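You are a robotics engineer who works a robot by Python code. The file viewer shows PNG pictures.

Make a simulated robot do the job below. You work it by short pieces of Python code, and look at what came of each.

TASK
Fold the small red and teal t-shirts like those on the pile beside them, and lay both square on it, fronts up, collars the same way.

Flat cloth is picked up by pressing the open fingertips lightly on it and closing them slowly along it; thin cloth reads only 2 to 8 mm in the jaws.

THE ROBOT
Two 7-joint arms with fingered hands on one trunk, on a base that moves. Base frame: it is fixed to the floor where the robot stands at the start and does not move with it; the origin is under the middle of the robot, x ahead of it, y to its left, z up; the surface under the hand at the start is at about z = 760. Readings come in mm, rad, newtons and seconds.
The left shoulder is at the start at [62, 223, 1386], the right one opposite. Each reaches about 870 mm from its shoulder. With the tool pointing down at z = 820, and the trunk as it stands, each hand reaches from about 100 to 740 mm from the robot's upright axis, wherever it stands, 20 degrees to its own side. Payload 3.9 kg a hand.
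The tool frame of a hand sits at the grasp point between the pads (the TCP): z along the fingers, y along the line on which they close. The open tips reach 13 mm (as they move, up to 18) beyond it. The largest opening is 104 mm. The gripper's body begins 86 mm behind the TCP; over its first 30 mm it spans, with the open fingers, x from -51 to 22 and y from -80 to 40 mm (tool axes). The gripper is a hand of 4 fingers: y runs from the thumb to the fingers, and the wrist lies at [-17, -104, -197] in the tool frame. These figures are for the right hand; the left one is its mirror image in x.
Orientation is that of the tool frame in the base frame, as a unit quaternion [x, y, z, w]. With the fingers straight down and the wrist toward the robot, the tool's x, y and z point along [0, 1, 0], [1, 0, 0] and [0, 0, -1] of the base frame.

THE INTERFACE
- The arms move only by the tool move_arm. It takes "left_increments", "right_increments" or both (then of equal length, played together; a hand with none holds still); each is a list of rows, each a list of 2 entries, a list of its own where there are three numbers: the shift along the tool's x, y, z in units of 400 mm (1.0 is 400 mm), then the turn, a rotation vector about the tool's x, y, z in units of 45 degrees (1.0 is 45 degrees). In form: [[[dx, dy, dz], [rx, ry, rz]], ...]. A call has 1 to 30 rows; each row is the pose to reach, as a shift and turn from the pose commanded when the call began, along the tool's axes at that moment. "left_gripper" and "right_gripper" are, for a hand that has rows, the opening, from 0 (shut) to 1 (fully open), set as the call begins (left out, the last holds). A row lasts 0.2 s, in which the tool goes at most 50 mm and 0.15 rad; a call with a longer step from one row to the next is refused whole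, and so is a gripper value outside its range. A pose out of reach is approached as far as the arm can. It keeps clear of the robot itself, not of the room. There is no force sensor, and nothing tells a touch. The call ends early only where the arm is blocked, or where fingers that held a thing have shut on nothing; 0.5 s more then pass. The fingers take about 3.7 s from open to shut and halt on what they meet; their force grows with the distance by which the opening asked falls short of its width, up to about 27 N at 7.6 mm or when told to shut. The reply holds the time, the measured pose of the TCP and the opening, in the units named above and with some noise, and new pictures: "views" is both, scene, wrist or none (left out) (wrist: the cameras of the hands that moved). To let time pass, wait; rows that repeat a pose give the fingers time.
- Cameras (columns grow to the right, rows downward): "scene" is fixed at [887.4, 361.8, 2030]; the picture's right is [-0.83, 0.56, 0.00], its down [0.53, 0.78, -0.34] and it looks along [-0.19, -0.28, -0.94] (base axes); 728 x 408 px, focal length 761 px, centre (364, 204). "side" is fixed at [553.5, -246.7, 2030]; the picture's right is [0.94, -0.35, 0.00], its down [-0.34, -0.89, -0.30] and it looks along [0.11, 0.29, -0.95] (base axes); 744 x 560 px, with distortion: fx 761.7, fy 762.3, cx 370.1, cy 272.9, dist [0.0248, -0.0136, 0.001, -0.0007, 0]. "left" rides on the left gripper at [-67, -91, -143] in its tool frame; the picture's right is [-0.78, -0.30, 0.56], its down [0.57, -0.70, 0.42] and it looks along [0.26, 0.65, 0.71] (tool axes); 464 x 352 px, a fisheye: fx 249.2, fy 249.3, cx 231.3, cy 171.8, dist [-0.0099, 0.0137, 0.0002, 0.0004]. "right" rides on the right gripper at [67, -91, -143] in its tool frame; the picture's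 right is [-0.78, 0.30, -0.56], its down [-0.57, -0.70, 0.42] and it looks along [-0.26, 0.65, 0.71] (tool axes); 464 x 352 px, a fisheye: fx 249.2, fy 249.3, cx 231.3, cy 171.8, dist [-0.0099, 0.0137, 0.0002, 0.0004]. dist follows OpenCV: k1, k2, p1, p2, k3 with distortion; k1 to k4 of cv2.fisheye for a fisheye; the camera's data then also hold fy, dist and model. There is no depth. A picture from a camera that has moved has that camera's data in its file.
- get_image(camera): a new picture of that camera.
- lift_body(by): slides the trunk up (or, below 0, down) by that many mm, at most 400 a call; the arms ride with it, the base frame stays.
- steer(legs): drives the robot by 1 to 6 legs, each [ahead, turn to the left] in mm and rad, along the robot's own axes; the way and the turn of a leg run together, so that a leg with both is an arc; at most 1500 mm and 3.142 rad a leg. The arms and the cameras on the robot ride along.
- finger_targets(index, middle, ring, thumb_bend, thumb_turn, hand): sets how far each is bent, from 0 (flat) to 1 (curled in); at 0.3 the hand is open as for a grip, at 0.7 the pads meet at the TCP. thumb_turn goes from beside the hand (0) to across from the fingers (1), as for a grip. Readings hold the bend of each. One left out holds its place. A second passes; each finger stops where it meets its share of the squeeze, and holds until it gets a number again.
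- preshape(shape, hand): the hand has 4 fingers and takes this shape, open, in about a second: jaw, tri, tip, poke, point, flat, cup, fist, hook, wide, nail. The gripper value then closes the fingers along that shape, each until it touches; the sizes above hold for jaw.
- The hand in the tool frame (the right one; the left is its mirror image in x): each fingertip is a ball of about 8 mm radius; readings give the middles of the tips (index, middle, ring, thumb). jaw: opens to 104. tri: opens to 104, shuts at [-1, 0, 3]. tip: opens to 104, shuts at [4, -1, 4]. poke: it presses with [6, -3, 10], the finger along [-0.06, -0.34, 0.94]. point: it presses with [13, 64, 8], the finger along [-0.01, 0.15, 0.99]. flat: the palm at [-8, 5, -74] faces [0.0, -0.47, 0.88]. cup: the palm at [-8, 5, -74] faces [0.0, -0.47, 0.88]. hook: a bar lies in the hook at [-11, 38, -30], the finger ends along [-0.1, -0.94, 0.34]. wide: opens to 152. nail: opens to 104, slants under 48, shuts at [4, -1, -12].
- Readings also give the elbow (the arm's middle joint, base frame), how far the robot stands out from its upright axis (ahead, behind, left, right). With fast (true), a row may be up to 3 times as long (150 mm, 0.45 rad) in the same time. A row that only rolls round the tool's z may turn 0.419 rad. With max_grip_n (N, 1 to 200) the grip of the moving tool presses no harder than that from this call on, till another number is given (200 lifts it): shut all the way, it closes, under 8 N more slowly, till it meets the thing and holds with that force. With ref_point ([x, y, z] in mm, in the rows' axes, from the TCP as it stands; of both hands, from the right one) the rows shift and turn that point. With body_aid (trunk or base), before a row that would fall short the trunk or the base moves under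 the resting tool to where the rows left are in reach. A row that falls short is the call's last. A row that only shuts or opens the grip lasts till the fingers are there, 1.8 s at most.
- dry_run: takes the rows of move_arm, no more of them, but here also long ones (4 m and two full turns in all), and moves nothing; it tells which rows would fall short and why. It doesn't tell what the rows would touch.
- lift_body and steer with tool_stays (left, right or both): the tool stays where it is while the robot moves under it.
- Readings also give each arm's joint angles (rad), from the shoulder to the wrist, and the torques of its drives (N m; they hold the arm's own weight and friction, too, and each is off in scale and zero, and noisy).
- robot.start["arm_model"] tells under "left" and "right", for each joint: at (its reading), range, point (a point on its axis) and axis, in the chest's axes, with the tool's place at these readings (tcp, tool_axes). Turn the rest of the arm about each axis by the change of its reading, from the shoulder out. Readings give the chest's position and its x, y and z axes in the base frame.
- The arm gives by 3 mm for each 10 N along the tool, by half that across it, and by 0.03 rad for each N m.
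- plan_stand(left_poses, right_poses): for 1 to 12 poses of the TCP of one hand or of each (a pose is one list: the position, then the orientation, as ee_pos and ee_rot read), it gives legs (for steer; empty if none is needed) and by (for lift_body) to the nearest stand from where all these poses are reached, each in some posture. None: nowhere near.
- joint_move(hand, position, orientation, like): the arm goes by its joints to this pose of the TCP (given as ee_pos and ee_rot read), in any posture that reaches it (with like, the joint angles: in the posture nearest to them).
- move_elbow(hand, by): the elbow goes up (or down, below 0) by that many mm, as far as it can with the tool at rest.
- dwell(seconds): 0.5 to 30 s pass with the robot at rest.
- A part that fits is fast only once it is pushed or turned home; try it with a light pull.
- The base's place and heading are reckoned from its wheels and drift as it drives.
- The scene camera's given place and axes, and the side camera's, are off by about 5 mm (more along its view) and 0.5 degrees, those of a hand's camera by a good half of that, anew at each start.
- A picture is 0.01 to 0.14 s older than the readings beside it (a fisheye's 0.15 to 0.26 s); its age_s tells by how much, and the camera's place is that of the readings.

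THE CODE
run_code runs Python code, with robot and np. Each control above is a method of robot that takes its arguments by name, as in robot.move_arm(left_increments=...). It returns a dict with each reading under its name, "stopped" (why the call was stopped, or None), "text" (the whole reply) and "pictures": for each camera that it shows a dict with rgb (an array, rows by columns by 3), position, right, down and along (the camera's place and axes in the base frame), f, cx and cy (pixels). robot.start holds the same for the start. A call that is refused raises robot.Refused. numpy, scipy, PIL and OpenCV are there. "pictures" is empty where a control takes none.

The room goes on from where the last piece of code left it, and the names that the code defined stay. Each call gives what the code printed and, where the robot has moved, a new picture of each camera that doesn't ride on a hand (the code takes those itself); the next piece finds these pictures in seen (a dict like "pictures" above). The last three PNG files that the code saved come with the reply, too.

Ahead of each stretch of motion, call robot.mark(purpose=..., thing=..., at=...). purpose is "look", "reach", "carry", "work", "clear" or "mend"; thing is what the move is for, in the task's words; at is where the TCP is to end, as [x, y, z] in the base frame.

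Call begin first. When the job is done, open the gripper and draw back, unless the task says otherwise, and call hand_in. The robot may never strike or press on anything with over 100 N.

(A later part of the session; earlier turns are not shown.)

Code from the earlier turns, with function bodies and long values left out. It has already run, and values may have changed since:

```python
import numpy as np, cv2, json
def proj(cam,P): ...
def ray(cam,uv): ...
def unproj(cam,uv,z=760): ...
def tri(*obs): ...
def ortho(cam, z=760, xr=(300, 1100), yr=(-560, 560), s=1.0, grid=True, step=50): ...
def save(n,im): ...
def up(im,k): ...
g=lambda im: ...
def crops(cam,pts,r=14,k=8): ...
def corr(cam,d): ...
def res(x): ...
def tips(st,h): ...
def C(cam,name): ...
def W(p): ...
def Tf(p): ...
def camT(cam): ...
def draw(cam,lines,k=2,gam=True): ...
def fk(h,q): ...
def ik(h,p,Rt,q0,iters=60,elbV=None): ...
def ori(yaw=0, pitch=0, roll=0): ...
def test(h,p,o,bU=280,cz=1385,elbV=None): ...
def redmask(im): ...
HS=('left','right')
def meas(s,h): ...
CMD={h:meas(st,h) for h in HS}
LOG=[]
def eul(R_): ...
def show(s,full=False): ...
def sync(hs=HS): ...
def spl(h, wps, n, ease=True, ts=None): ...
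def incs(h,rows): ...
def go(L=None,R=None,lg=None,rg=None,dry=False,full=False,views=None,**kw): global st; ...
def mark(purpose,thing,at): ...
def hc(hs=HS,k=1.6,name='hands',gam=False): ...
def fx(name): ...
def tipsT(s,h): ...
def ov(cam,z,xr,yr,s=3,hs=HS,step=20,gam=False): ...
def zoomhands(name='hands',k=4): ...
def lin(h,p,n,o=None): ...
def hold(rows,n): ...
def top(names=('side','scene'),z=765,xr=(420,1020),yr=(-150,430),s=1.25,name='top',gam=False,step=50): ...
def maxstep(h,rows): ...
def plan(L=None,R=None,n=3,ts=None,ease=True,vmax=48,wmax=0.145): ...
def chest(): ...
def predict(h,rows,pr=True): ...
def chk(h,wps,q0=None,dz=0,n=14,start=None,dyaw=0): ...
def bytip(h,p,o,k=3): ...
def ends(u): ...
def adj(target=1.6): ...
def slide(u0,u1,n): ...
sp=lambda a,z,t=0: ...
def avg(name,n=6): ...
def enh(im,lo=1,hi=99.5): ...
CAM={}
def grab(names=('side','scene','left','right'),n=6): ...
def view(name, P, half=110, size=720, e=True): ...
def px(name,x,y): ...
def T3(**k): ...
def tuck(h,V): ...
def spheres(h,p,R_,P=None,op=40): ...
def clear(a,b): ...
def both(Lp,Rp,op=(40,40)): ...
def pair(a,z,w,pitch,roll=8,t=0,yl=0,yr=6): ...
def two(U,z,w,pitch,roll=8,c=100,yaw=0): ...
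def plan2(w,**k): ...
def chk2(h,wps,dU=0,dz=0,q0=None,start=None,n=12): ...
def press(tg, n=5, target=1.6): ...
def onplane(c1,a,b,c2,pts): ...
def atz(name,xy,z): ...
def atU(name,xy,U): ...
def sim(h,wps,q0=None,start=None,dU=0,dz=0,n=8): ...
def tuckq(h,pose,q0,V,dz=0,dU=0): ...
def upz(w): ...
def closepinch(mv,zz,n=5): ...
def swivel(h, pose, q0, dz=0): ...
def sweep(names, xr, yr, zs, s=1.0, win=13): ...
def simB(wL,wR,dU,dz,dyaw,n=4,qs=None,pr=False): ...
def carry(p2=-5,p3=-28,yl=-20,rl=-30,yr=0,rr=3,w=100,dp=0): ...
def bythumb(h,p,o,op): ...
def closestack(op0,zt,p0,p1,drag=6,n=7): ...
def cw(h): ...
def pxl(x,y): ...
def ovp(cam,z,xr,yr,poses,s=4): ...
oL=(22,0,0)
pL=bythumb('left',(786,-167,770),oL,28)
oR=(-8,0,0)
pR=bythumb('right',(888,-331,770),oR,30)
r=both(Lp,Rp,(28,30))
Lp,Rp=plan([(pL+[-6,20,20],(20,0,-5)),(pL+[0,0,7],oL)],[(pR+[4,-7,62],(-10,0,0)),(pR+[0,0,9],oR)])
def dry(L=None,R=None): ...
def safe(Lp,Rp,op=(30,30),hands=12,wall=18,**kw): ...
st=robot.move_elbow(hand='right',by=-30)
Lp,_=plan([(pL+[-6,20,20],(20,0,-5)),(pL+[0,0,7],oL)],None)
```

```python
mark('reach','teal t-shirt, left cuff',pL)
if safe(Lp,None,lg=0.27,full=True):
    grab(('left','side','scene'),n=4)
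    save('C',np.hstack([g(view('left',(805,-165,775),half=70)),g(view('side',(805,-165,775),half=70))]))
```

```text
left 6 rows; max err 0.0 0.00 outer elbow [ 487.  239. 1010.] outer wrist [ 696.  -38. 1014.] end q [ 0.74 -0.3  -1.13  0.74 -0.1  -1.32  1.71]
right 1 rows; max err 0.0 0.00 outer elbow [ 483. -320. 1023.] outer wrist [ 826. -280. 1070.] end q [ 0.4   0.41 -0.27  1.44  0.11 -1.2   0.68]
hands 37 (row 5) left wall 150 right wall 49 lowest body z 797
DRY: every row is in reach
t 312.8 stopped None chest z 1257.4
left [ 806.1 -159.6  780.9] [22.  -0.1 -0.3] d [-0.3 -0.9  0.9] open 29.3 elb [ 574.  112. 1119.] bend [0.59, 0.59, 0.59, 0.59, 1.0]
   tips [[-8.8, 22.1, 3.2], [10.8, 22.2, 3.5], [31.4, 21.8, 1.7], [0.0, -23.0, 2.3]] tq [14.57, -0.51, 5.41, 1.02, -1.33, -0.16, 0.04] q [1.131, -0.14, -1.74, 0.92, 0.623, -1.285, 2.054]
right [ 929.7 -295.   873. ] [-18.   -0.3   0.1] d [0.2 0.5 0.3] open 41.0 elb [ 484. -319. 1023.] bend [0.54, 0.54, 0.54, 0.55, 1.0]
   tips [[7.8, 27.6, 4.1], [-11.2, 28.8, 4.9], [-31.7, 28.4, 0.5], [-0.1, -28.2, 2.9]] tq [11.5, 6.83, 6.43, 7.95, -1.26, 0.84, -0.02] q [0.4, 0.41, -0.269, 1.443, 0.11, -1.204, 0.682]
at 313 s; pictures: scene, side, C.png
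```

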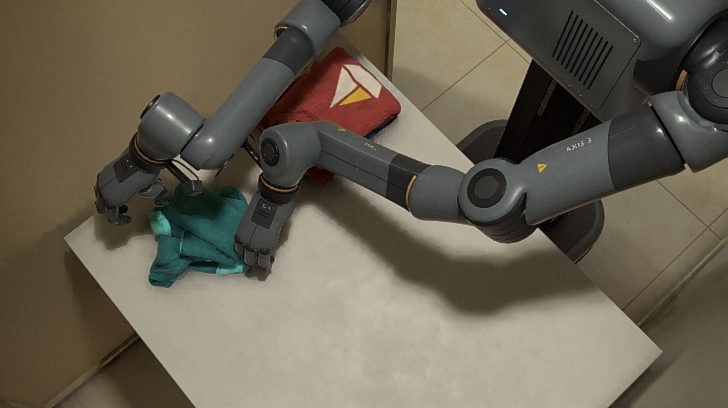

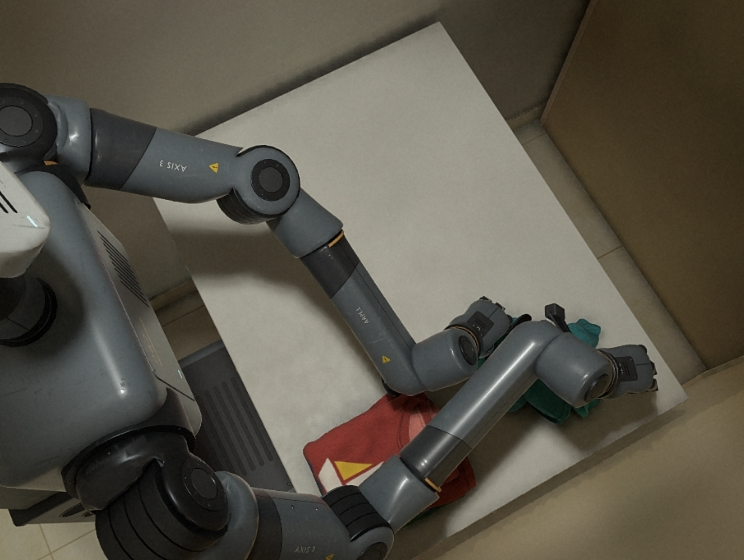

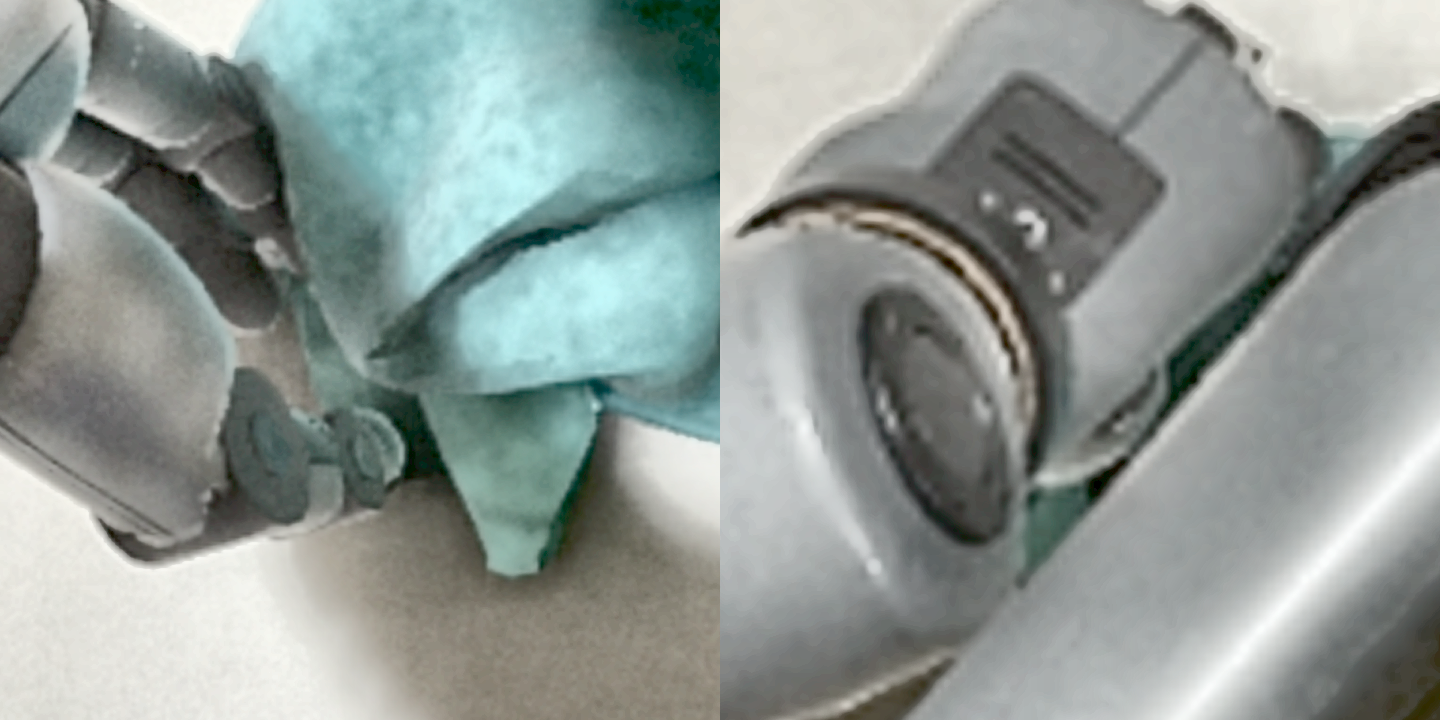

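```python
save('A',np.hstack([g(enh(ov(CAM['left'],767,(750,870),(-220,-100),s=6,hs=['left']))),g(enh(ov(CAM['scene'],767,(750,870),(-220,-100),s=6,hs=['left'])))]))
print(tipsT(st,'left').round())
```

```text
[[ 830. -160.  778.]
 [ 823. -141.  777.]
 [ 814. -122.  779.]
 [ 785. -168.  779.]]
at 313 s; pictures: A.png
```

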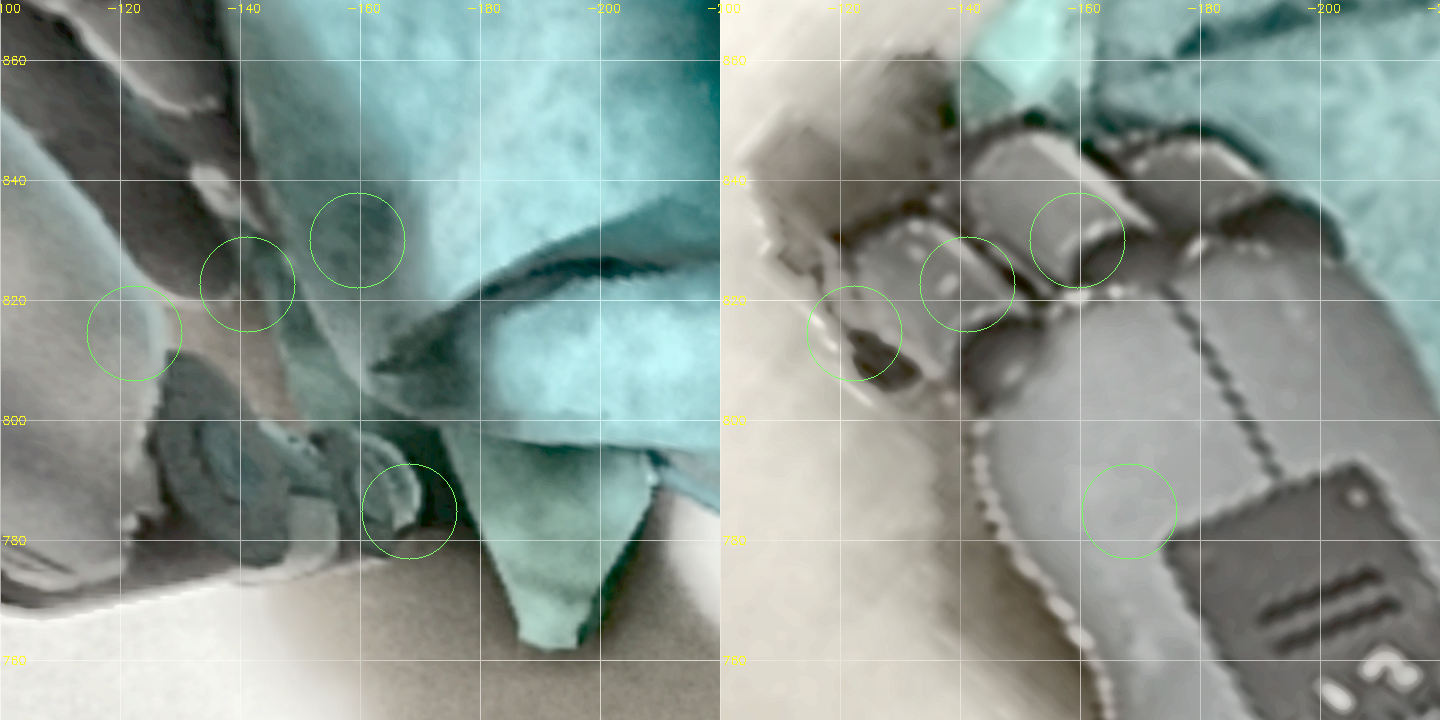

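```python
mark('reach','teal t-shirt, left cuff',[806,-158,772])
Lp,_=plan([(np.array([805.5,-158.5,771.5]),(22,0,0))],None,n=3)
if safe(Lp,None):
    zz={'left':CMD['left'][0][2]+float(np.clip(meas(st,'left')[0][2]-CMD['left'][0][2]-1.6,-3,2))};print(zz)
    closepinch({'left':0},zz)
    grab(('left',),n=4)
    save('C',np.hstack([g(view('left',(805,-165,775),half=70)),g(view('left',(805,-160,772),half=30))]))
```

```text
left 3 rows; max err 0.0 0.00 outer elbow [ 573.  110. 1118.] outer wrist [ 702. -182.  968.] end q [ 1.12 -0.16 -1.76  0.88  0.62 -1.26  2.05]
right 1 rows; max err 0.0 0.00 outer elbow [ 483. -320. 1023.] outer wrist [ 826. -280. 1070.] end q [ 0.4   0.41 -0.27  1.44  0.11 -1.2   0.68]
hands 38 (row 0) left wall 279 right wall 49 lowest body z 788
DRY: every row is in reach
t 314.0 stopped None chest z 1257.4
left [ 805.9 -158.7  771.7] [22.  -0.2 -0.4] d [ 0.4 -0.2  0.2] open 29.3 elb [ 569.  109. 1115.] bend [0.59, 0.59, 0.59, 0.59, 1.0]
right [ 929.6 -294.6  873.1] [-18.   -0.3   0.1] d [0.  0.9 0.4] open 41.0 elb [ 484. -319. 1023.] bend [0.54, 0.54, 0.54, 0.55, 1.0]
{'left': np.float64(770.1)}
t 315.8 stopped None chest z 1257.4
left [ 806.2 -158.7  771.8] [22.  -0.  -0.4] d [ 0.7 -0.2  1.7] open 0.0 elb [ 569.  109. 1114.] bend [0.68, 0.7, 0.72, 0.7, 1.0]
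   tips [[-7.1, 5.8, 5.0], [11.1, 5.5, 4.5], [28.8, -0.5, 1.0], [-0.1, -9.4, 4.2]] tq [12.37, -1.66, 4.6, 0.78, -0.6, -0.14, -0.05] q [1.114, -0.157, -1.752, 0.88, 0.616, -1.26, 2.054]
right [ 929.5 -294.6  873.2] [-18.   -0.3   0.1] d [-0.1  0.9  0.5] open 41.0 elb [ 484. -319. 1023.] bend [0.54, 0.54, 0.54, 0.55, 1.0]
   tips [[7.8, 27.6, 4.1], [-11.2, 28.8, 4.9], [-31.7, 28.4, 0.5], [-0.1, -28.2, 2.9]] tq [11.31, 6.7, 6.44, 7.65, -1.27, 0.79, -0.05] q [0.4, 0.41, -0.269, 1.443, 0.11, -1.204, 0.682]
at 316 s; pictures: scene, side, C.png
```

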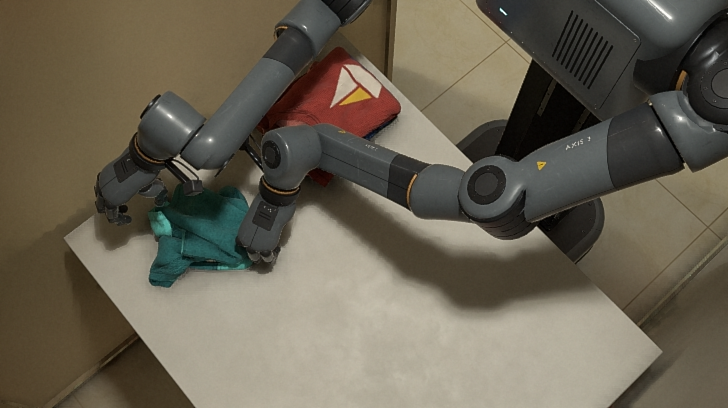

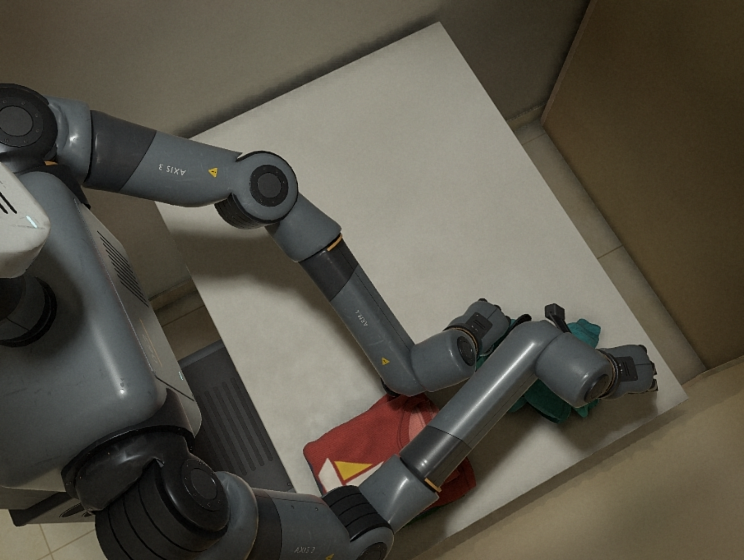

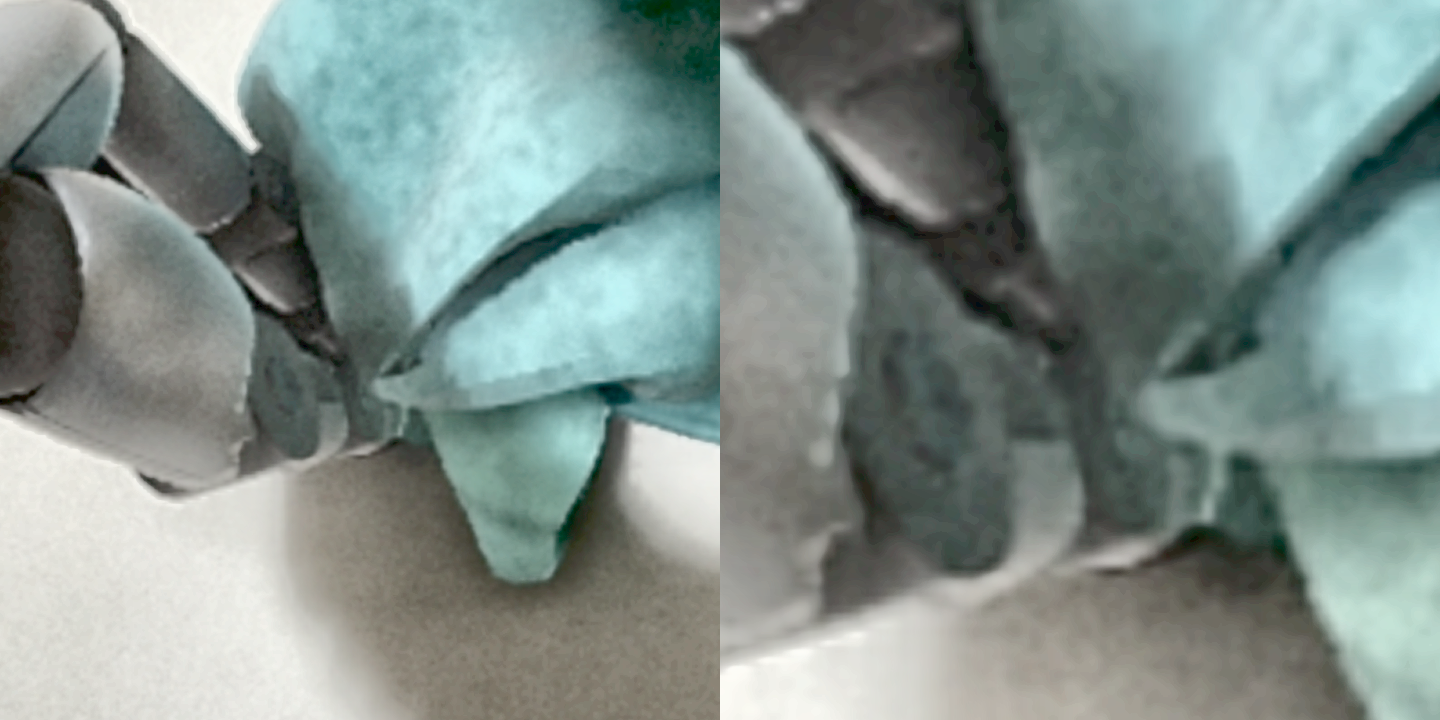

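```python
mark('reach','teal t-shirt, right cuff',pR)
Lp,Rp=plan([(np.array([806,-135,785.]),(10,0,0)),(np.array([826,-95,800.]),(-22,0,0))],[(pR+[4,-7,62],(-10,0,0)),(pR+[0,0,9],oR)],n=8)
if safe(Lp,Rp,rg=0.29,full=True):
    grab(n=4)
    save('C',np.hstack([g(view('left',(830,-125,785),half=70)),g(view('right',(908,-330,775),half=70))]))
    save('A',np.hstack([g(view('scene',(830,-135,775),half=90)),g(view('scene',(908,-330,775),half=70))]))
```

```text
left 8 rows; max err 0.0 0.00 outer elbow [ 621.  242. 1168.] outer wrist [736. -40. 997.] end q [ 1.23  0.36 -1.85  1.41  0.47 -0.76  1.61]
right 8 rows; max err 0.0 0.00 outer elbow [ 461. -346. 1023.] outer wrist [ 807. -341. 1018.] end q [ 0.31  0.46 -0.28  1.28  0.25 -0.89  0.46]
hands 52 (row 0) left wall 147 right wall 23 lowest body z 790
DRY: every row is in reach
t 317.9 stopped None chest z 1258.0
left [825.8 -95.1 800.2] [-22.   -0.1  -0.1] d [-0.2 -0.1  0.2] open 0.0 elb [ 622.  242. 1170.] bend [0.69, 0.7, 0.72, 0.7, 1.0]
   tips [[-7.2, 4.1, 5.0], [11.1, 5.5, 4.5], [28.8, -0.5, 1.0], [1.3, -9.3, 3.5]] tq [16.34, 3.1, 8.06, 0.39, -0.96, -0.05, 0.05] q [1.239, 0.361, -1.862, 1.412, 0.468, -0.757, 1.623]
right [ 910.4 -333.2  782.7] [-8.1 -0.1 -0.1] d [-0.3  1.   0.7] open 29.4 elb [ 458. -334. 1017.] bend [0.58, 0.58, 0.58, 0.59, 1.0]
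   tips [[9.2, 22.9, 4.3], [-10.2, 22.8, 3.4], [-31.3, 22.7, 1.4], [-0.2, -24.0, 3.1]] tq [10.32, 7.96, 6.8, 7.83, -1.18, 0.78, 0.02] q [0.311, 0.45, -0.272, 1.286, 0.243, -0.894, 0.459]
at 318 s; pictures: scene, side, C.png, A.png
```

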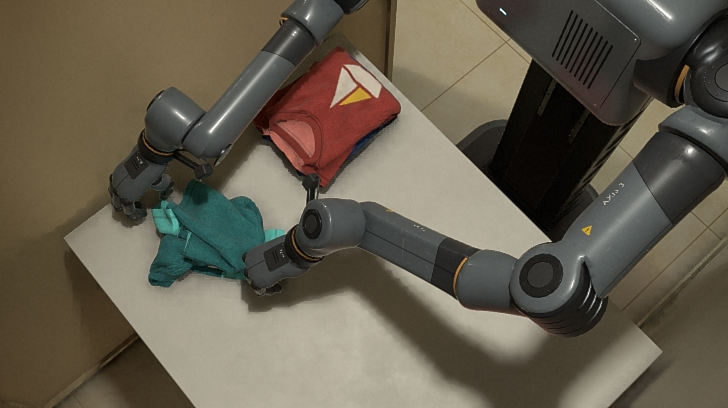

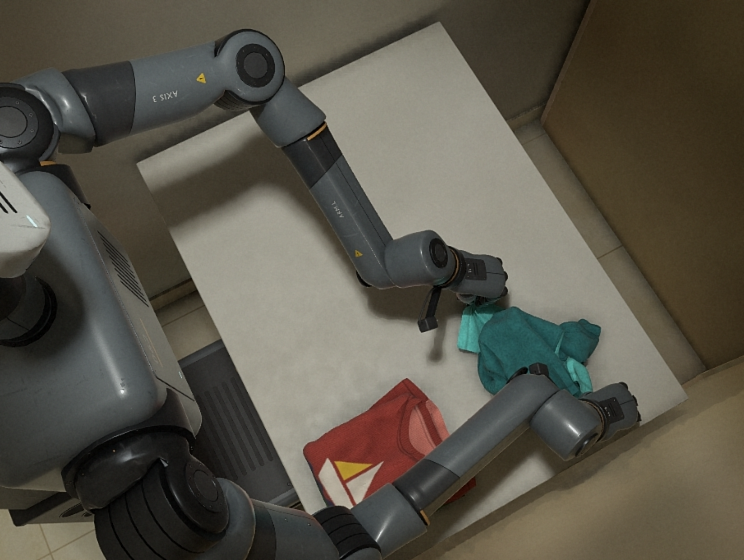

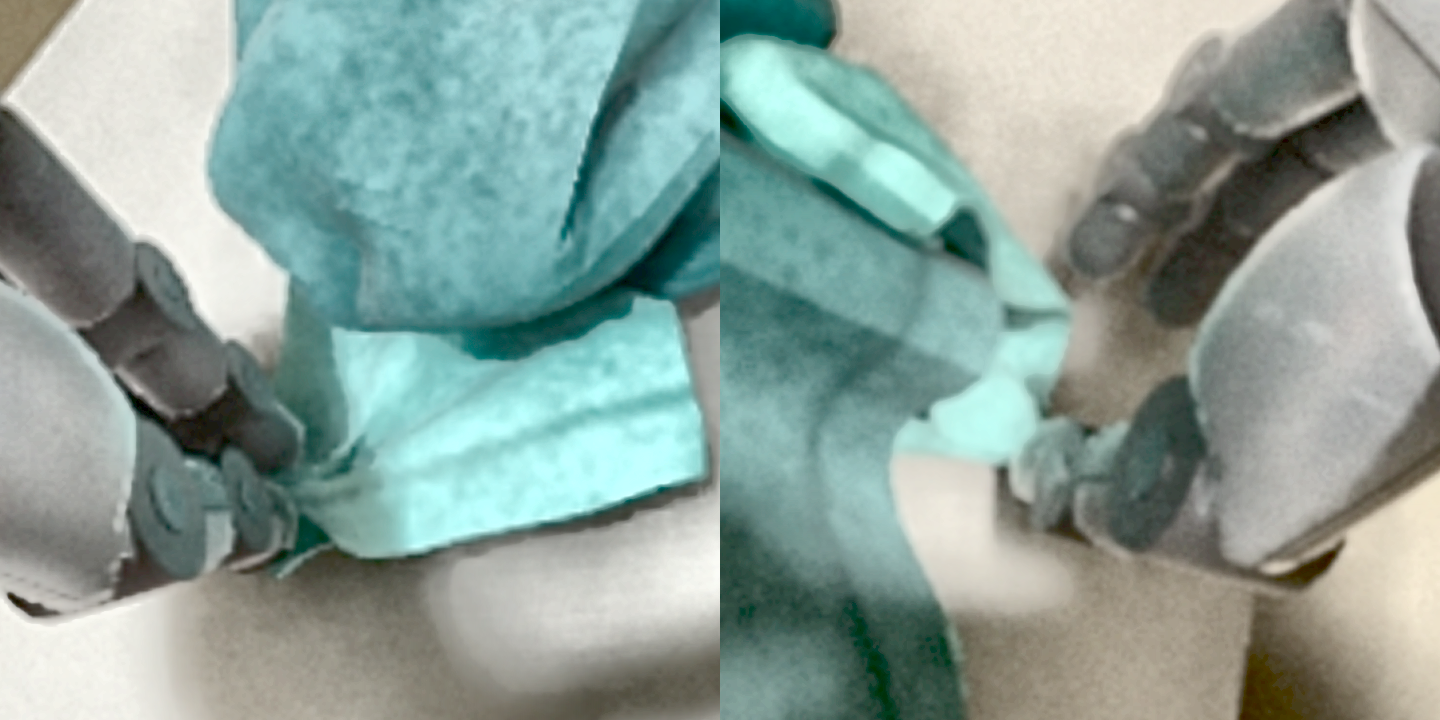

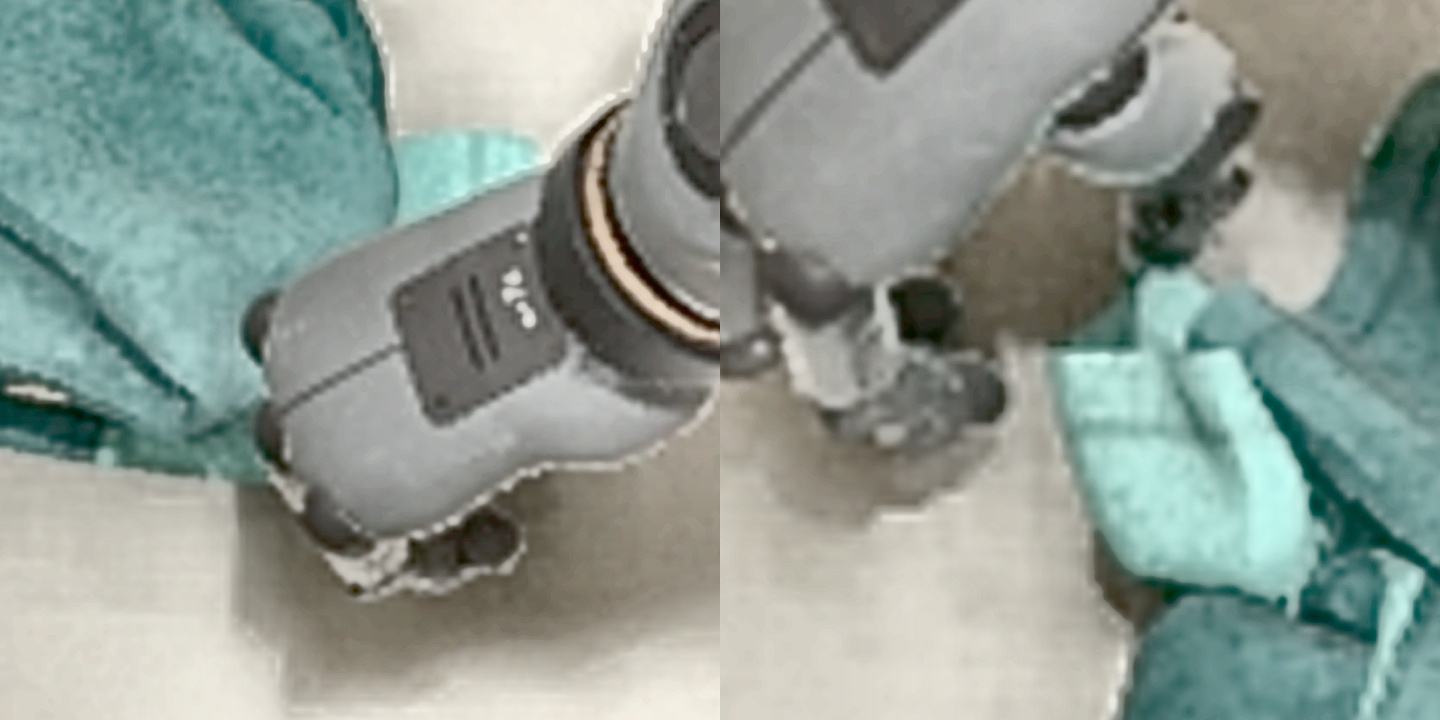

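```python
a=view('right',(908,-330,775),half=70);b=view('scene',(908,-330,775),half=70)
print('corner',T3(right=(1070,312),scene=(1055,350)))
print('top',T3(right=(935,228),scene=(1235,350)))
print('puff',T3(right=(1000,410),scene=(1165,290)))
print(tipsT(st,'right').round())
save('A',np.hstack([g(enh(ov(CAM['right'],770,(850,970),(-380,-260),s=6,hs=['right']))),g(enh(ov(CAM['scene'],770,(850,970),(-380,-260),s=6,hs=['right'])))]))
```

```text
corner (array([ 910.634, -324.366,  787.231]), array([4.2, 4.2]))
top (array([ 886.155, -281.913,  834.683]), array([3.6, 3.6]))
puff (array([ 887.701, -317.529,  788.944]), array([6.2, 6.2]))
[[ 934. -327.  778.]
 [ 932. -347.  779.]
 [ 928. -367.  781.]
 [ 887. -330.  780.]]
at 318 s; pictures: A.png
```

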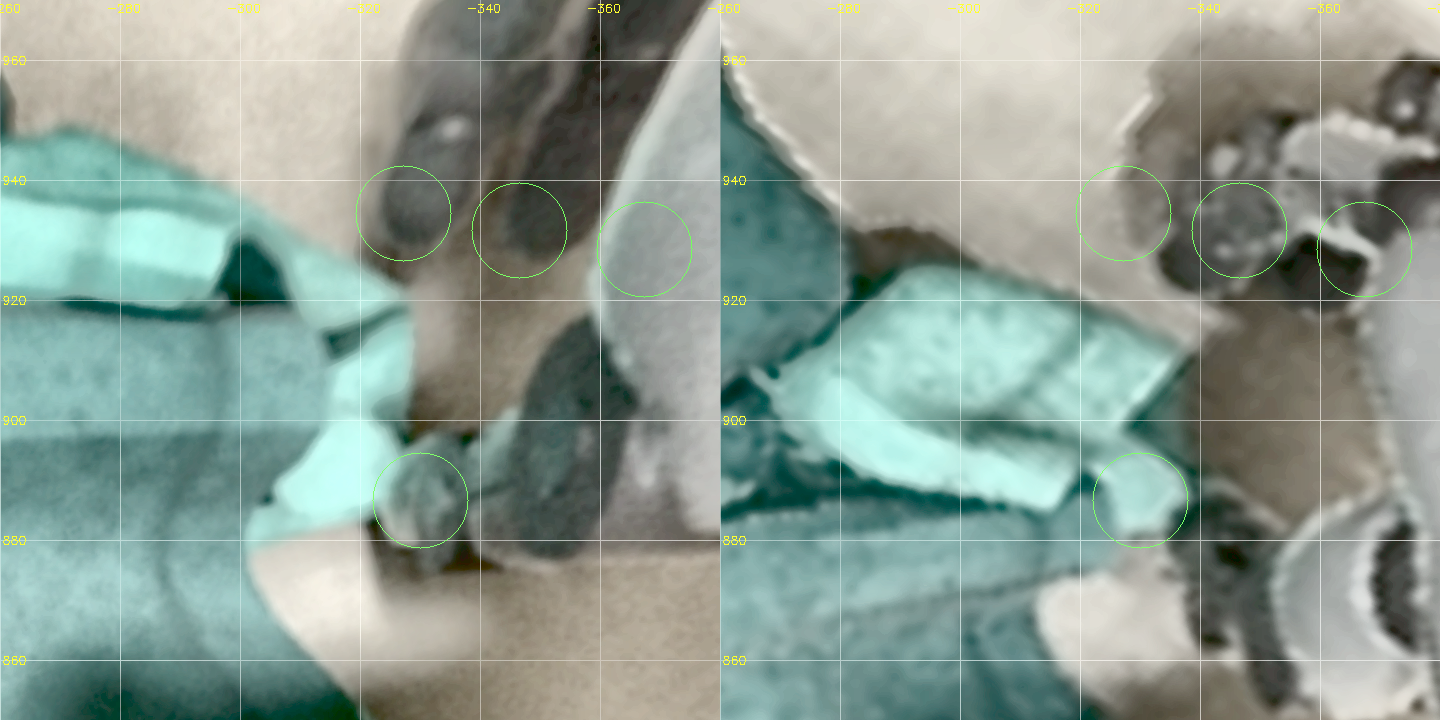

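```python
p=np.array([902,-319.5,772.])
mark('reach','teal t-shirt, right cuff',p)
_,Rp=plan(None,[(np.array([903,-330,779.]),(-7,0,0)),(p+[0,0,3],(-6,0,0)),(p,(-6,0,0))],n=5)
if safe(None,Rp,rg=0.36,full=True):
    grab(('right','scene'),n=3)
    save('A',np.hstack([g(view('right',(908,-325,775),half=60)),g(view('scene',(908,-325,775),half=60))]))
```

```text
left 1 rows; max err 0.0 0.00 outer elbow [ 622.  242. 1170.] outer wrist [736. -40. 997.] end q [ 1.24  0.36 -1.86  1.41  0.47 -0.76  1.62]
right 5 rows; max err 0.0 0.00 outer elbow [ 451. -336. 1014.] outer wrist [ 802. -336.  978.] end q [ 0.28  0.44 -0.29  1.3   0.24 -0.87  0.44]
hands 101 (row 4) left wall 147 right wall 33 lowest body z 789
DRY: every row is in reach
t 319.6 stopped None chest z 1258.0
left [825.8 -95.2 800.2] [-21.8  -0.1  -0.1] d [-0.2 -0.2  0.2] open 0.0 elb [ 622.  242. 1170.] bend [0.69, 0.7, 0.72, 0.7, 1.0]
   tips [[-7.2, 4.1, 5.0], [11.1, 5.5, 4.5], [28.8, -0.5, 1.0], [1.3, -9.3, 3.5]] tq [16.72, 2.85, 7.83, 0.44, -0.94, -0.01, 0.0] q [1.239, 0.361, -1.862, 1.41, 0.468, -0.759, 1.625]
right [ 902.6 -319.2  772.5] [-6.1 -0.  -0.2] d [0.6 0.3 0.5] open 36.9 elb [ 451. -331. 1012.] bend [0.55, 0.56, 0.55, 0.56, 1.0]
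   tips [[9.1, 26.8, 3.7], [-10.7, 25.2, 3.8], [-32.2, 27.6, 0.9], [-0.6, -27.7, 2.6]] tq [10.77, 6.72, 6.06, 7.26, -1.08, 0.97, -0.05] q [0.284, 0.438, -0.291, 1.304, 0.236, -0.874, 0.447]
at 320 s; pictures: scene, side, A.png
```

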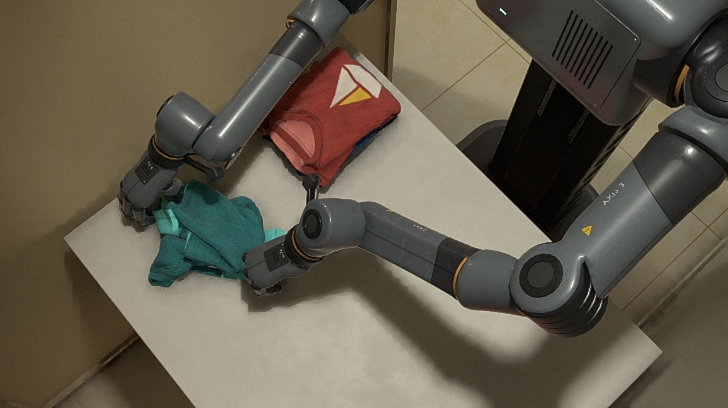

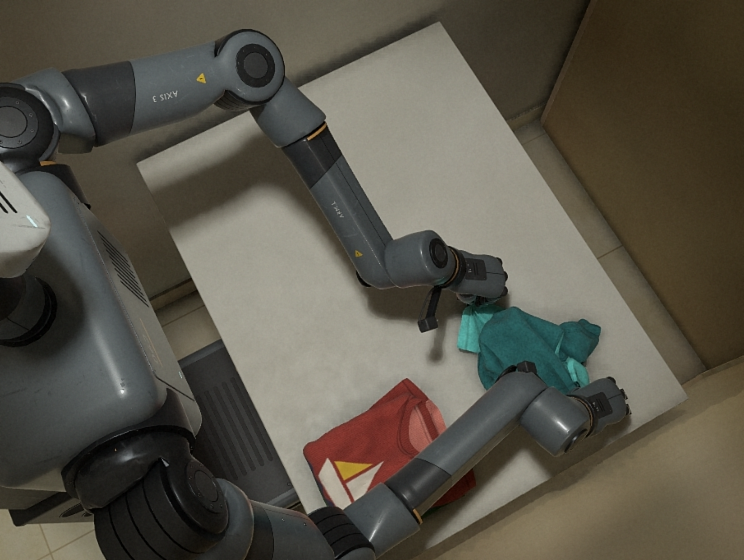

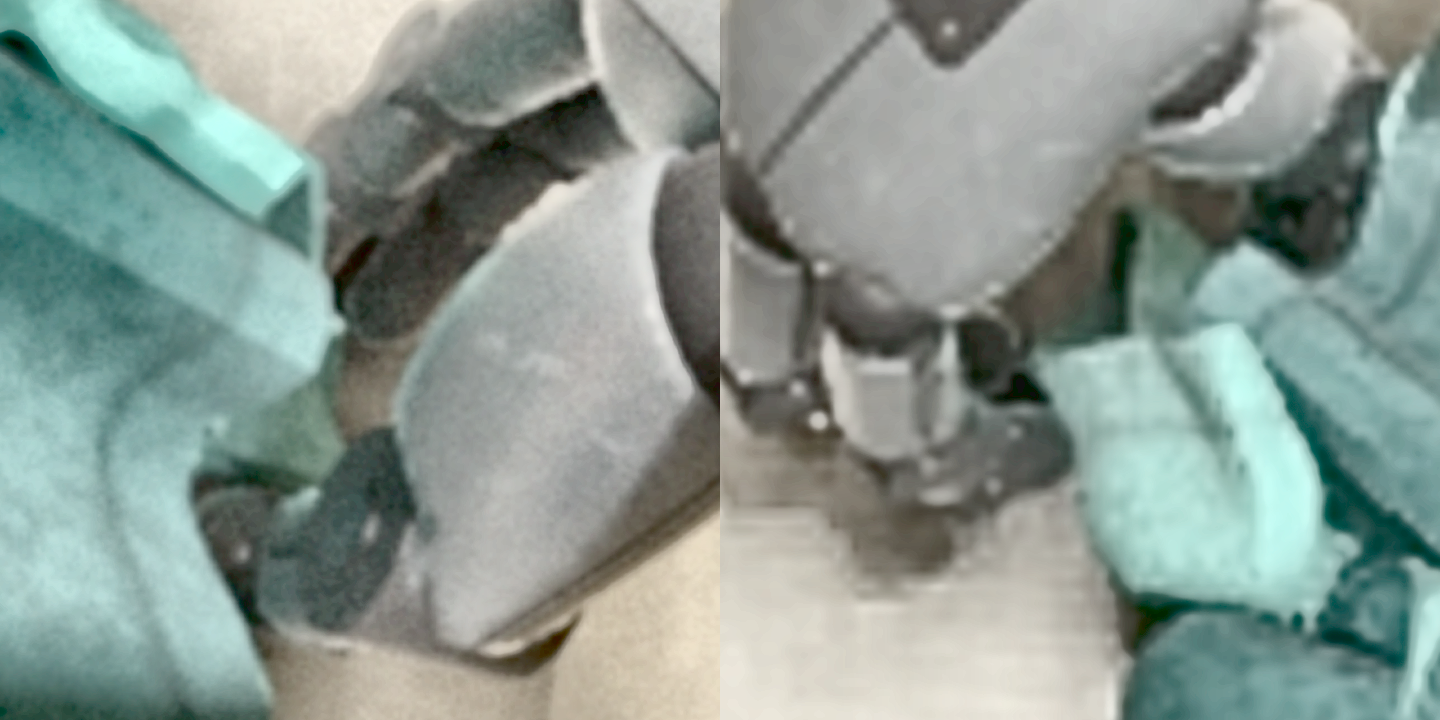

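```python
closepinch({'right':2},{'right':771.5},n=5)
grab(('right','scene'),n=3)
save('A',np.hstack([g(view('right',(908,-325,775),half=60)),g(view('scene',(908,-325,775),half=60))]))
```

```text
t 327.1 stopped None chest z 1258.0
left [825.8 -95.1 800.2] [-21.8  -0.1  -0.1] d [-0.2 -0.1  0.2] open 0.0 elb [ 622.  242. 1170.] bend [0.69, 0.7, 0.72, 0.7, 1.0]
   tips [[-7.2, 4.1, 5.0], [11.1, 5.5, 4.5], [28.8, -0.5, 1.0], [1.6, -7.2, 2.7]] tq [16.93, 2.76, 7.82, 0.43, -0.93, 0.0, -0.02] q [1.239, 0.361, -1.862, 1.41, 0.468, -0.759, 1.623]
right [ 903.8 -318.7  773. ] [-6.1 -0.1 -0.1] d [-0.2  1.   1.5] open 0.0 elb [ 453. -330. 1013.] bend [0.7, 0.71, 0.72, 0.7, 1.0]
   tips [[6.8, 4.1, 3.9], [-10.7, 4.5, 4.7], [-28.8, 1.5, 0.3], [-2.6, -10.3, 4.1]] tq [10.02, 6.62, 6.19, 7.51, -1.09, 0.88, -0.03] q [0.29, 0.436, -0.291, 1.299, 0.237, -0.874, 0.445]
at 327 s; pictures: scene, side, A.png
```

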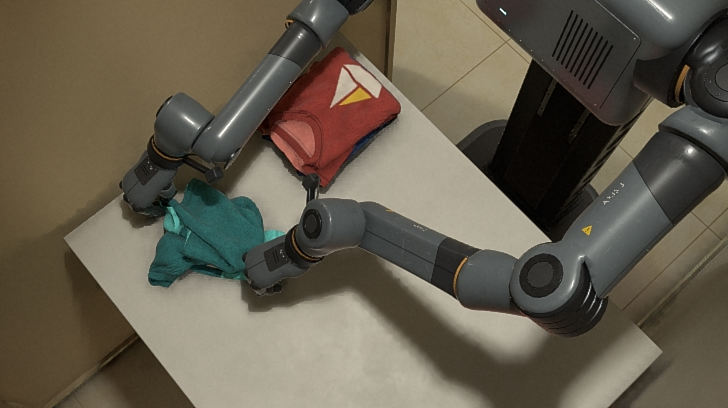

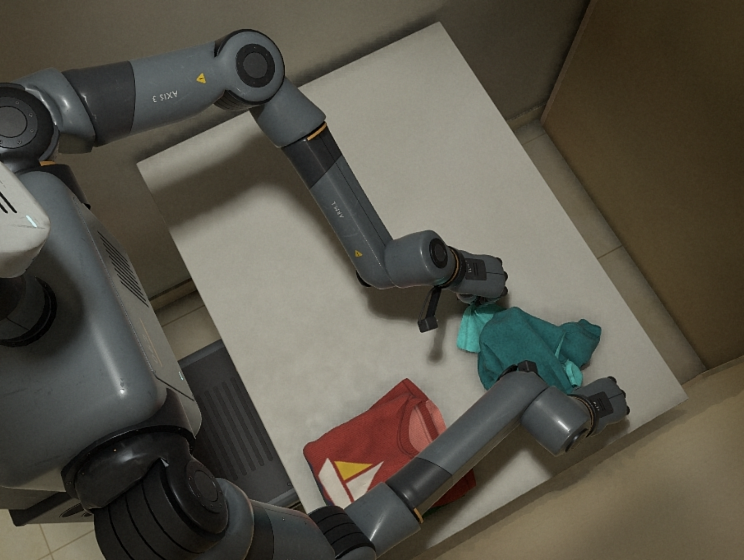

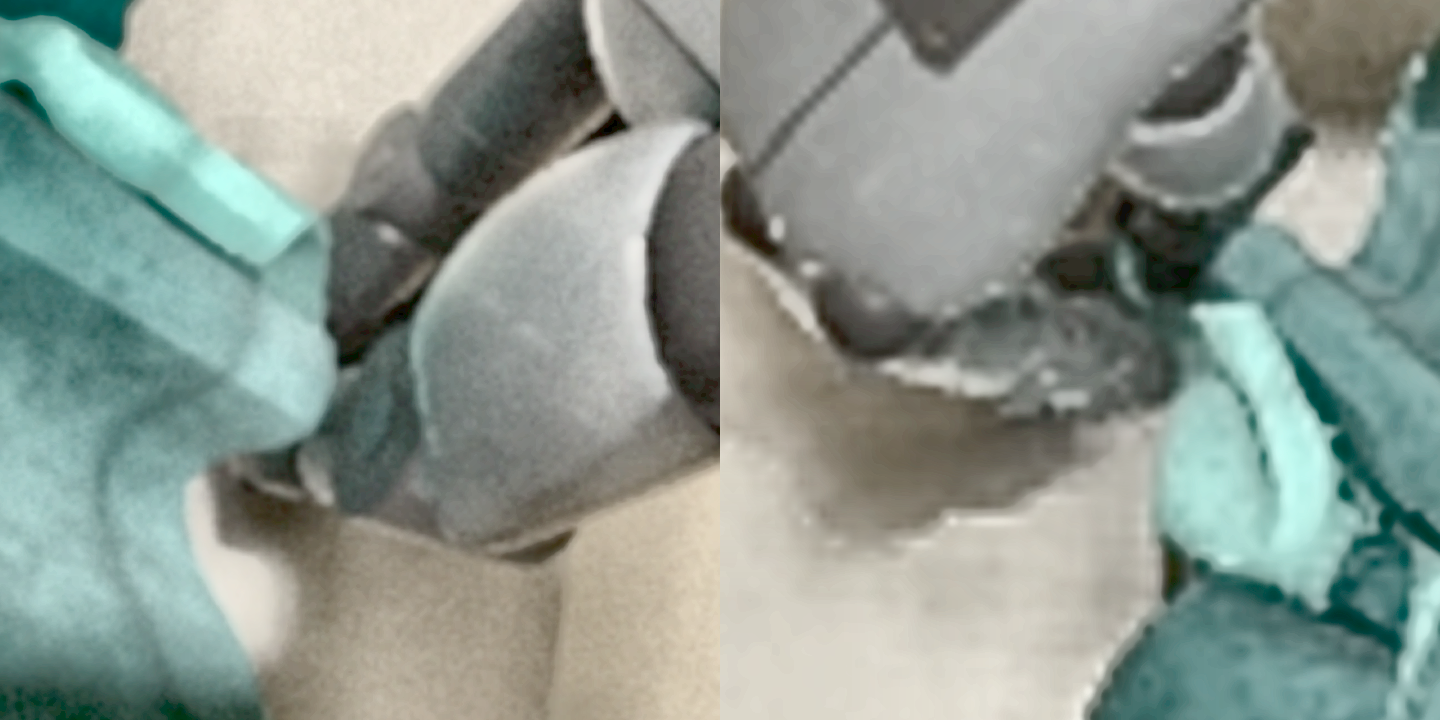

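```python
for l in LOG:
    if l['time_s']<150: continue
    s=''
    for h in HS:
        p,R_=meas(l,h);s+='%s %s %s op%2.0f e%s | '%(h[0],p.round().astype(int),eul(R_).round().astype(int),l[h+'_opening'],Tf(l[h+'_elbow']).round().astype(int)[1:])
    print('%.0f'%l['time_s'],s,'c',Tf(l['chest position']).round().astype(int))
grab(('left',),n=3)
save('A',g(view('left',(830,-125,785),half=70)))
import glob,os
print(sorted(glob.glob('*.png'))[:80]); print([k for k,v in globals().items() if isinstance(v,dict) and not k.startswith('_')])
```

```text
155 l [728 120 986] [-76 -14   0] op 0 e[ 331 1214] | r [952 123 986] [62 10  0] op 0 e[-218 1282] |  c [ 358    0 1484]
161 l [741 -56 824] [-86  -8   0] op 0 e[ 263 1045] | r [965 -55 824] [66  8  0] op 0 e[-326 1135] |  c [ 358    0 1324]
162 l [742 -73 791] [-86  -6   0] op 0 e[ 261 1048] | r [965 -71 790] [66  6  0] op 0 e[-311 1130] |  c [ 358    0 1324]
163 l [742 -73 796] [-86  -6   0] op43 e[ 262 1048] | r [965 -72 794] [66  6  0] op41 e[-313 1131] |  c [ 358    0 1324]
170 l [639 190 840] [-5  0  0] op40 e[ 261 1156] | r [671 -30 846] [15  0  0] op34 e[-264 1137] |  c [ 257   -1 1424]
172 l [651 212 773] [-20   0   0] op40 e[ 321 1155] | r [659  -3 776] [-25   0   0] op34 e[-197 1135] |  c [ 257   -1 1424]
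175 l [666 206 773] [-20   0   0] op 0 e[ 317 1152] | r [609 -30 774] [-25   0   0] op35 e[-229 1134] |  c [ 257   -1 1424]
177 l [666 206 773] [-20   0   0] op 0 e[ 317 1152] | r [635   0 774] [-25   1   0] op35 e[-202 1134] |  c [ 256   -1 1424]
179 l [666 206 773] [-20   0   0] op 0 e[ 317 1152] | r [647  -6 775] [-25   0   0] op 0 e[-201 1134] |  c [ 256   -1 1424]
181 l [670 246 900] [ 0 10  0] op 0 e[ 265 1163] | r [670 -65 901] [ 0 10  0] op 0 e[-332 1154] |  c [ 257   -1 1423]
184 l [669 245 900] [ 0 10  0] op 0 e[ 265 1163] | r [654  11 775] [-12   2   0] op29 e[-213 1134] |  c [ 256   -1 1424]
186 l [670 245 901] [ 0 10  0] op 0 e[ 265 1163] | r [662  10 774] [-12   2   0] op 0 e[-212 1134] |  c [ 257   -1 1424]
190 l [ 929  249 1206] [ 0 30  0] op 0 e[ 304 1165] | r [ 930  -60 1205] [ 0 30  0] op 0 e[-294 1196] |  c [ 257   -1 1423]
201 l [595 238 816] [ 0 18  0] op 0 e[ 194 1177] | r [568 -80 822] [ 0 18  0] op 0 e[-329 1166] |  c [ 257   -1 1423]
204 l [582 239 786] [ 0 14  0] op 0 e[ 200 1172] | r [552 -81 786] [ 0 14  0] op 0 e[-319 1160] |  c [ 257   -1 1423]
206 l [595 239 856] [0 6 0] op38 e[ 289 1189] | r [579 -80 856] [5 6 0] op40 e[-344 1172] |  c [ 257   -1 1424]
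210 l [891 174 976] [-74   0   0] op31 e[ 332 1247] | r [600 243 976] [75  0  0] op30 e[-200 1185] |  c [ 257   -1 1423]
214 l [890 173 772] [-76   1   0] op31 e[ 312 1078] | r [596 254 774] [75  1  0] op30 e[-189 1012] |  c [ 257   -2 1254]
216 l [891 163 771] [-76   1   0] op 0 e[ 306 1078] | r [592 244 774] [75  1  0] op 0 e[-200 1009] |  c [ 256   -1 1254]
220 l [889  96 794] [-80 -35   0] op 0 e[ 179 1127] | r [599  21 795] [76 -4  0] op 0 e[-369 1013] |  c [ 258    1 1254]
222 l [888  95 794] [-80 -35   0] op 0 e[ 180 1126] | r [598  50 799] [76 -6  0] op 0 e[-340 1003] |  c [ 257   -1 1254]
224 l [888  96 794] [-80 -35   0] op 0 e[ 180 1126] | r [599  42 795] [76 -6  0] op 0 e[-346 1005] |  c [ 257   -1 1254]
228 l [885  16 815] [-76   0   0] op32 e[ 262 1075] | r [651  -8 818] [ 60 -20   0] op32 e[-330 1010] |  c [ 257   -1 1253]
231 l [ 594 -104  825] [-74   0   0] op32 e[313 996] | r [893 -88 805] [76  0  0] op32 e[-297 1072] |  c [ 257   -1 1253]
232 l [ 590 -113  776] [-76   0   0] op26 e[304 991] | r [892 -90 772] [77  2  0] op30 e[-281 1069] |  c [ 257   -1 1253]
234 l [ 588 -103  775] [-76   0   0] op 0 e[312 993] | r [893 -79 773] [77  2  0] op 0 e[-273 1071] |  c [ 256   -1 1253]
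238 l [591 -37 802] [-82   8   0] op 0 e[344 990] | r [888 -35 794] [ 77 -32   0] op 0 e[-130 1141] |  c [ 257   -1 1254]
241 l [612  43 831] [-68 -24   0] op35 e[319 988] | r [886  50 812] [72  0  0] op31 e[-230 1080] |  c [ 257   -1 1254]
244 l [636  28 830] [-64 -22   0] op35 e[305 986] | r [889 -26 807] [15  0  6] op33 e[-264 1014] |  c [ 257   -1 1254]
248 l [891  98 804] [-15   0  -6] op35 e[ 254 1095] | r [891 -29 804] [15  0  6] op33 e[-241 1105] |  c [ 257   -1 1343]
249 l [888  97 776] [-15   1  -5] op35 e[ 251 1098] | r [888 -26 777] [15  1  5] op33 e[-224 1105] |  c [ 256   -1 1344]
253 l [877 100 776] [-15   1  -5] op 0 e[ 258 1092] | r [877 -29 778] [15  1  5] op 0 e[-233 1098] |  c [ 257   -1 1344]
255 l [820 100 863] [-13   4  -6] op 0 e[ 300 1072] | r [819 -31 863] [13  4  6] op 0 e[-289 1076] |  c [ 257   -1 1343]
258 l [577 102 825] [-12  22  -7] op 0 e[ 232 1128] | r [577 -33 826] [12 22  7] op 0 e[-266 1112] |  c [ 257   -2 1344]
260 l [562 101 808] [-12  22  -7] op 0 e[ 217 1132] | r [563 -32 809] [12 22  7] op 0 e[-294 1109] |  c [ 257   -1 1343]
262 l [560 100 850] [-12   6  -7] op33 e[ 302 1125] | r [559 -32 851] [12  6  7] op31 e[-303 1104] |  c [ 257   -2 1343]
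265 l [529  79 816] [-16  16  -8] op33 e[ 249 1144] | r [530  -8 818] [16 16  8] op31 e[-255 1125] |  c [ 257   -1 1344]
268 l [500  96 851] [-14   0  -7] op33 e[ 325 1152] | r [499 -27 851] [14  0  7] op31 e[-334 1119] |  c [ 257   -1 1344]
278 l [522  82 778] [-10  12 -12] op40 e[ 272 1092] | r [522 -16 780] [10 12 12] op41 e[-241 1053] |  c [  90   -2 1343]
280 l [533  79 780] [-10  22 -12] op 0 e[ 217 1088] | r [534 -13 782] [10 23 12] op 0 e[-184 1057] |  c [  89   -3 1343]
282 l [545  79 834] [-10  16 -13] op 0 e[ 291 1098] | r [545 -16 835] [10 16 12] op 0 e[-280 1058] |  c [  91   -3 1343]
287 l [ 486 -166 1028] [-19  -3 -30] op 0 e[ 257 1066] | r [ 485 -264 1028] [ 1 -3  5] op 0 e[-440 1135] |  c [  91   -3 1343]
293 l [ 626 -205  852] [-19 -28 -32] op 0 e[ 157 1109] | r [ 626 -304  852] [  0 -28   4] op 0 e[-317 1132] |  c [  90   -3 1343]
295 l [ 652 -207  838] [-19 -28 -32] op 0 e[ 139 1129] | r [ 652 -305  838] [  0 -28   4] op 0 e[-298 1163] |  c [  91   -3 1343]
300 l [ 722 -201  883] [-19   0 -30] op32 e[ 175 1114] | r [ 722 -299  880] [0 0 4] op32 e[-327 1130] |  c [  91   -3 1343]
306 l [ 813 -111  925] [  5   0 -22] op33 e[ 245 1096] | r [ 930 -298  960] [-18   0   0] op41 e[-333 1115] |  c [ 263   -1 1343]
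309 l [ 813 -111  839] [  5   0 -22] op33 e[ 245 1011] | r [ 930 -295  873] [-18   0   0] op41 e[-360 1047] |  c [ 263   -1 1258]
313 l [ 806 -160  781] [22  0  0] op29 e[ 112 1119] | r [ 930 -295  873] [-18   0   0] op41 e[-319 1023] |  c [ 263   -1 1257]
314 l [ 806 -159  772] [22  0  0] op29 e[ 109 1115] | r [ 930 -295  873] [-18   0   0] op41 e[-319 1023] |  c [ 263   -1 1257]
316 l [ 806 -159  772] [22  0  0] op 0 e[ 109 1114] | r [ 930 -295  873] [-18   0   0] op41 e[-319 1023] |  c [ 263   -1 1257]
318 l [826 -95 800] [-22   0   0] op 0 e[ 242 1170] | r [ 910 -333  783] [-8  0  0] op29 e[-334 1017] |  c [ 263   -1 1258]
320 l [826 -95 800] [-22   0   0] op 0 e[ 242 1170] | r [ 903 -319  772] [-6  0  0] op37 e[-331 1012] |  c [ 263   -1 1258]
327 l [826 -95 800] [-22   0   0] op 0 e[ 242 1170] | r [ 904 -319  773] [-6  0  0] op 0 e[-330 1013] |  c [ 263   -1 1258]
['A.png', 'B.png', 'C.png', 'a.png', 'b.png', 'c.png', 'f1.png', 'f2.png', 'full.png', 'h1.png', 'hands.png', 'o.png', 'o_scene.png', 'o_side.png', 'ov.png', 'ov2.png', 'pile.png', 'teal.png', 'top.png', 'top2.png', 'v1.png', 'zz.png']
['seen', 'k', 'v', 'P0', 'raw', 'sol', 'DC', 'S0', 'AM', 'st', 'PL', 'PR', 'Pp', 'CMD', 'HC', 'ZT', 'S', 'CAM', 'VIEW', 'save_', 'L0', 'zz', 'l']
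at 327 s; pictures: A.png
```

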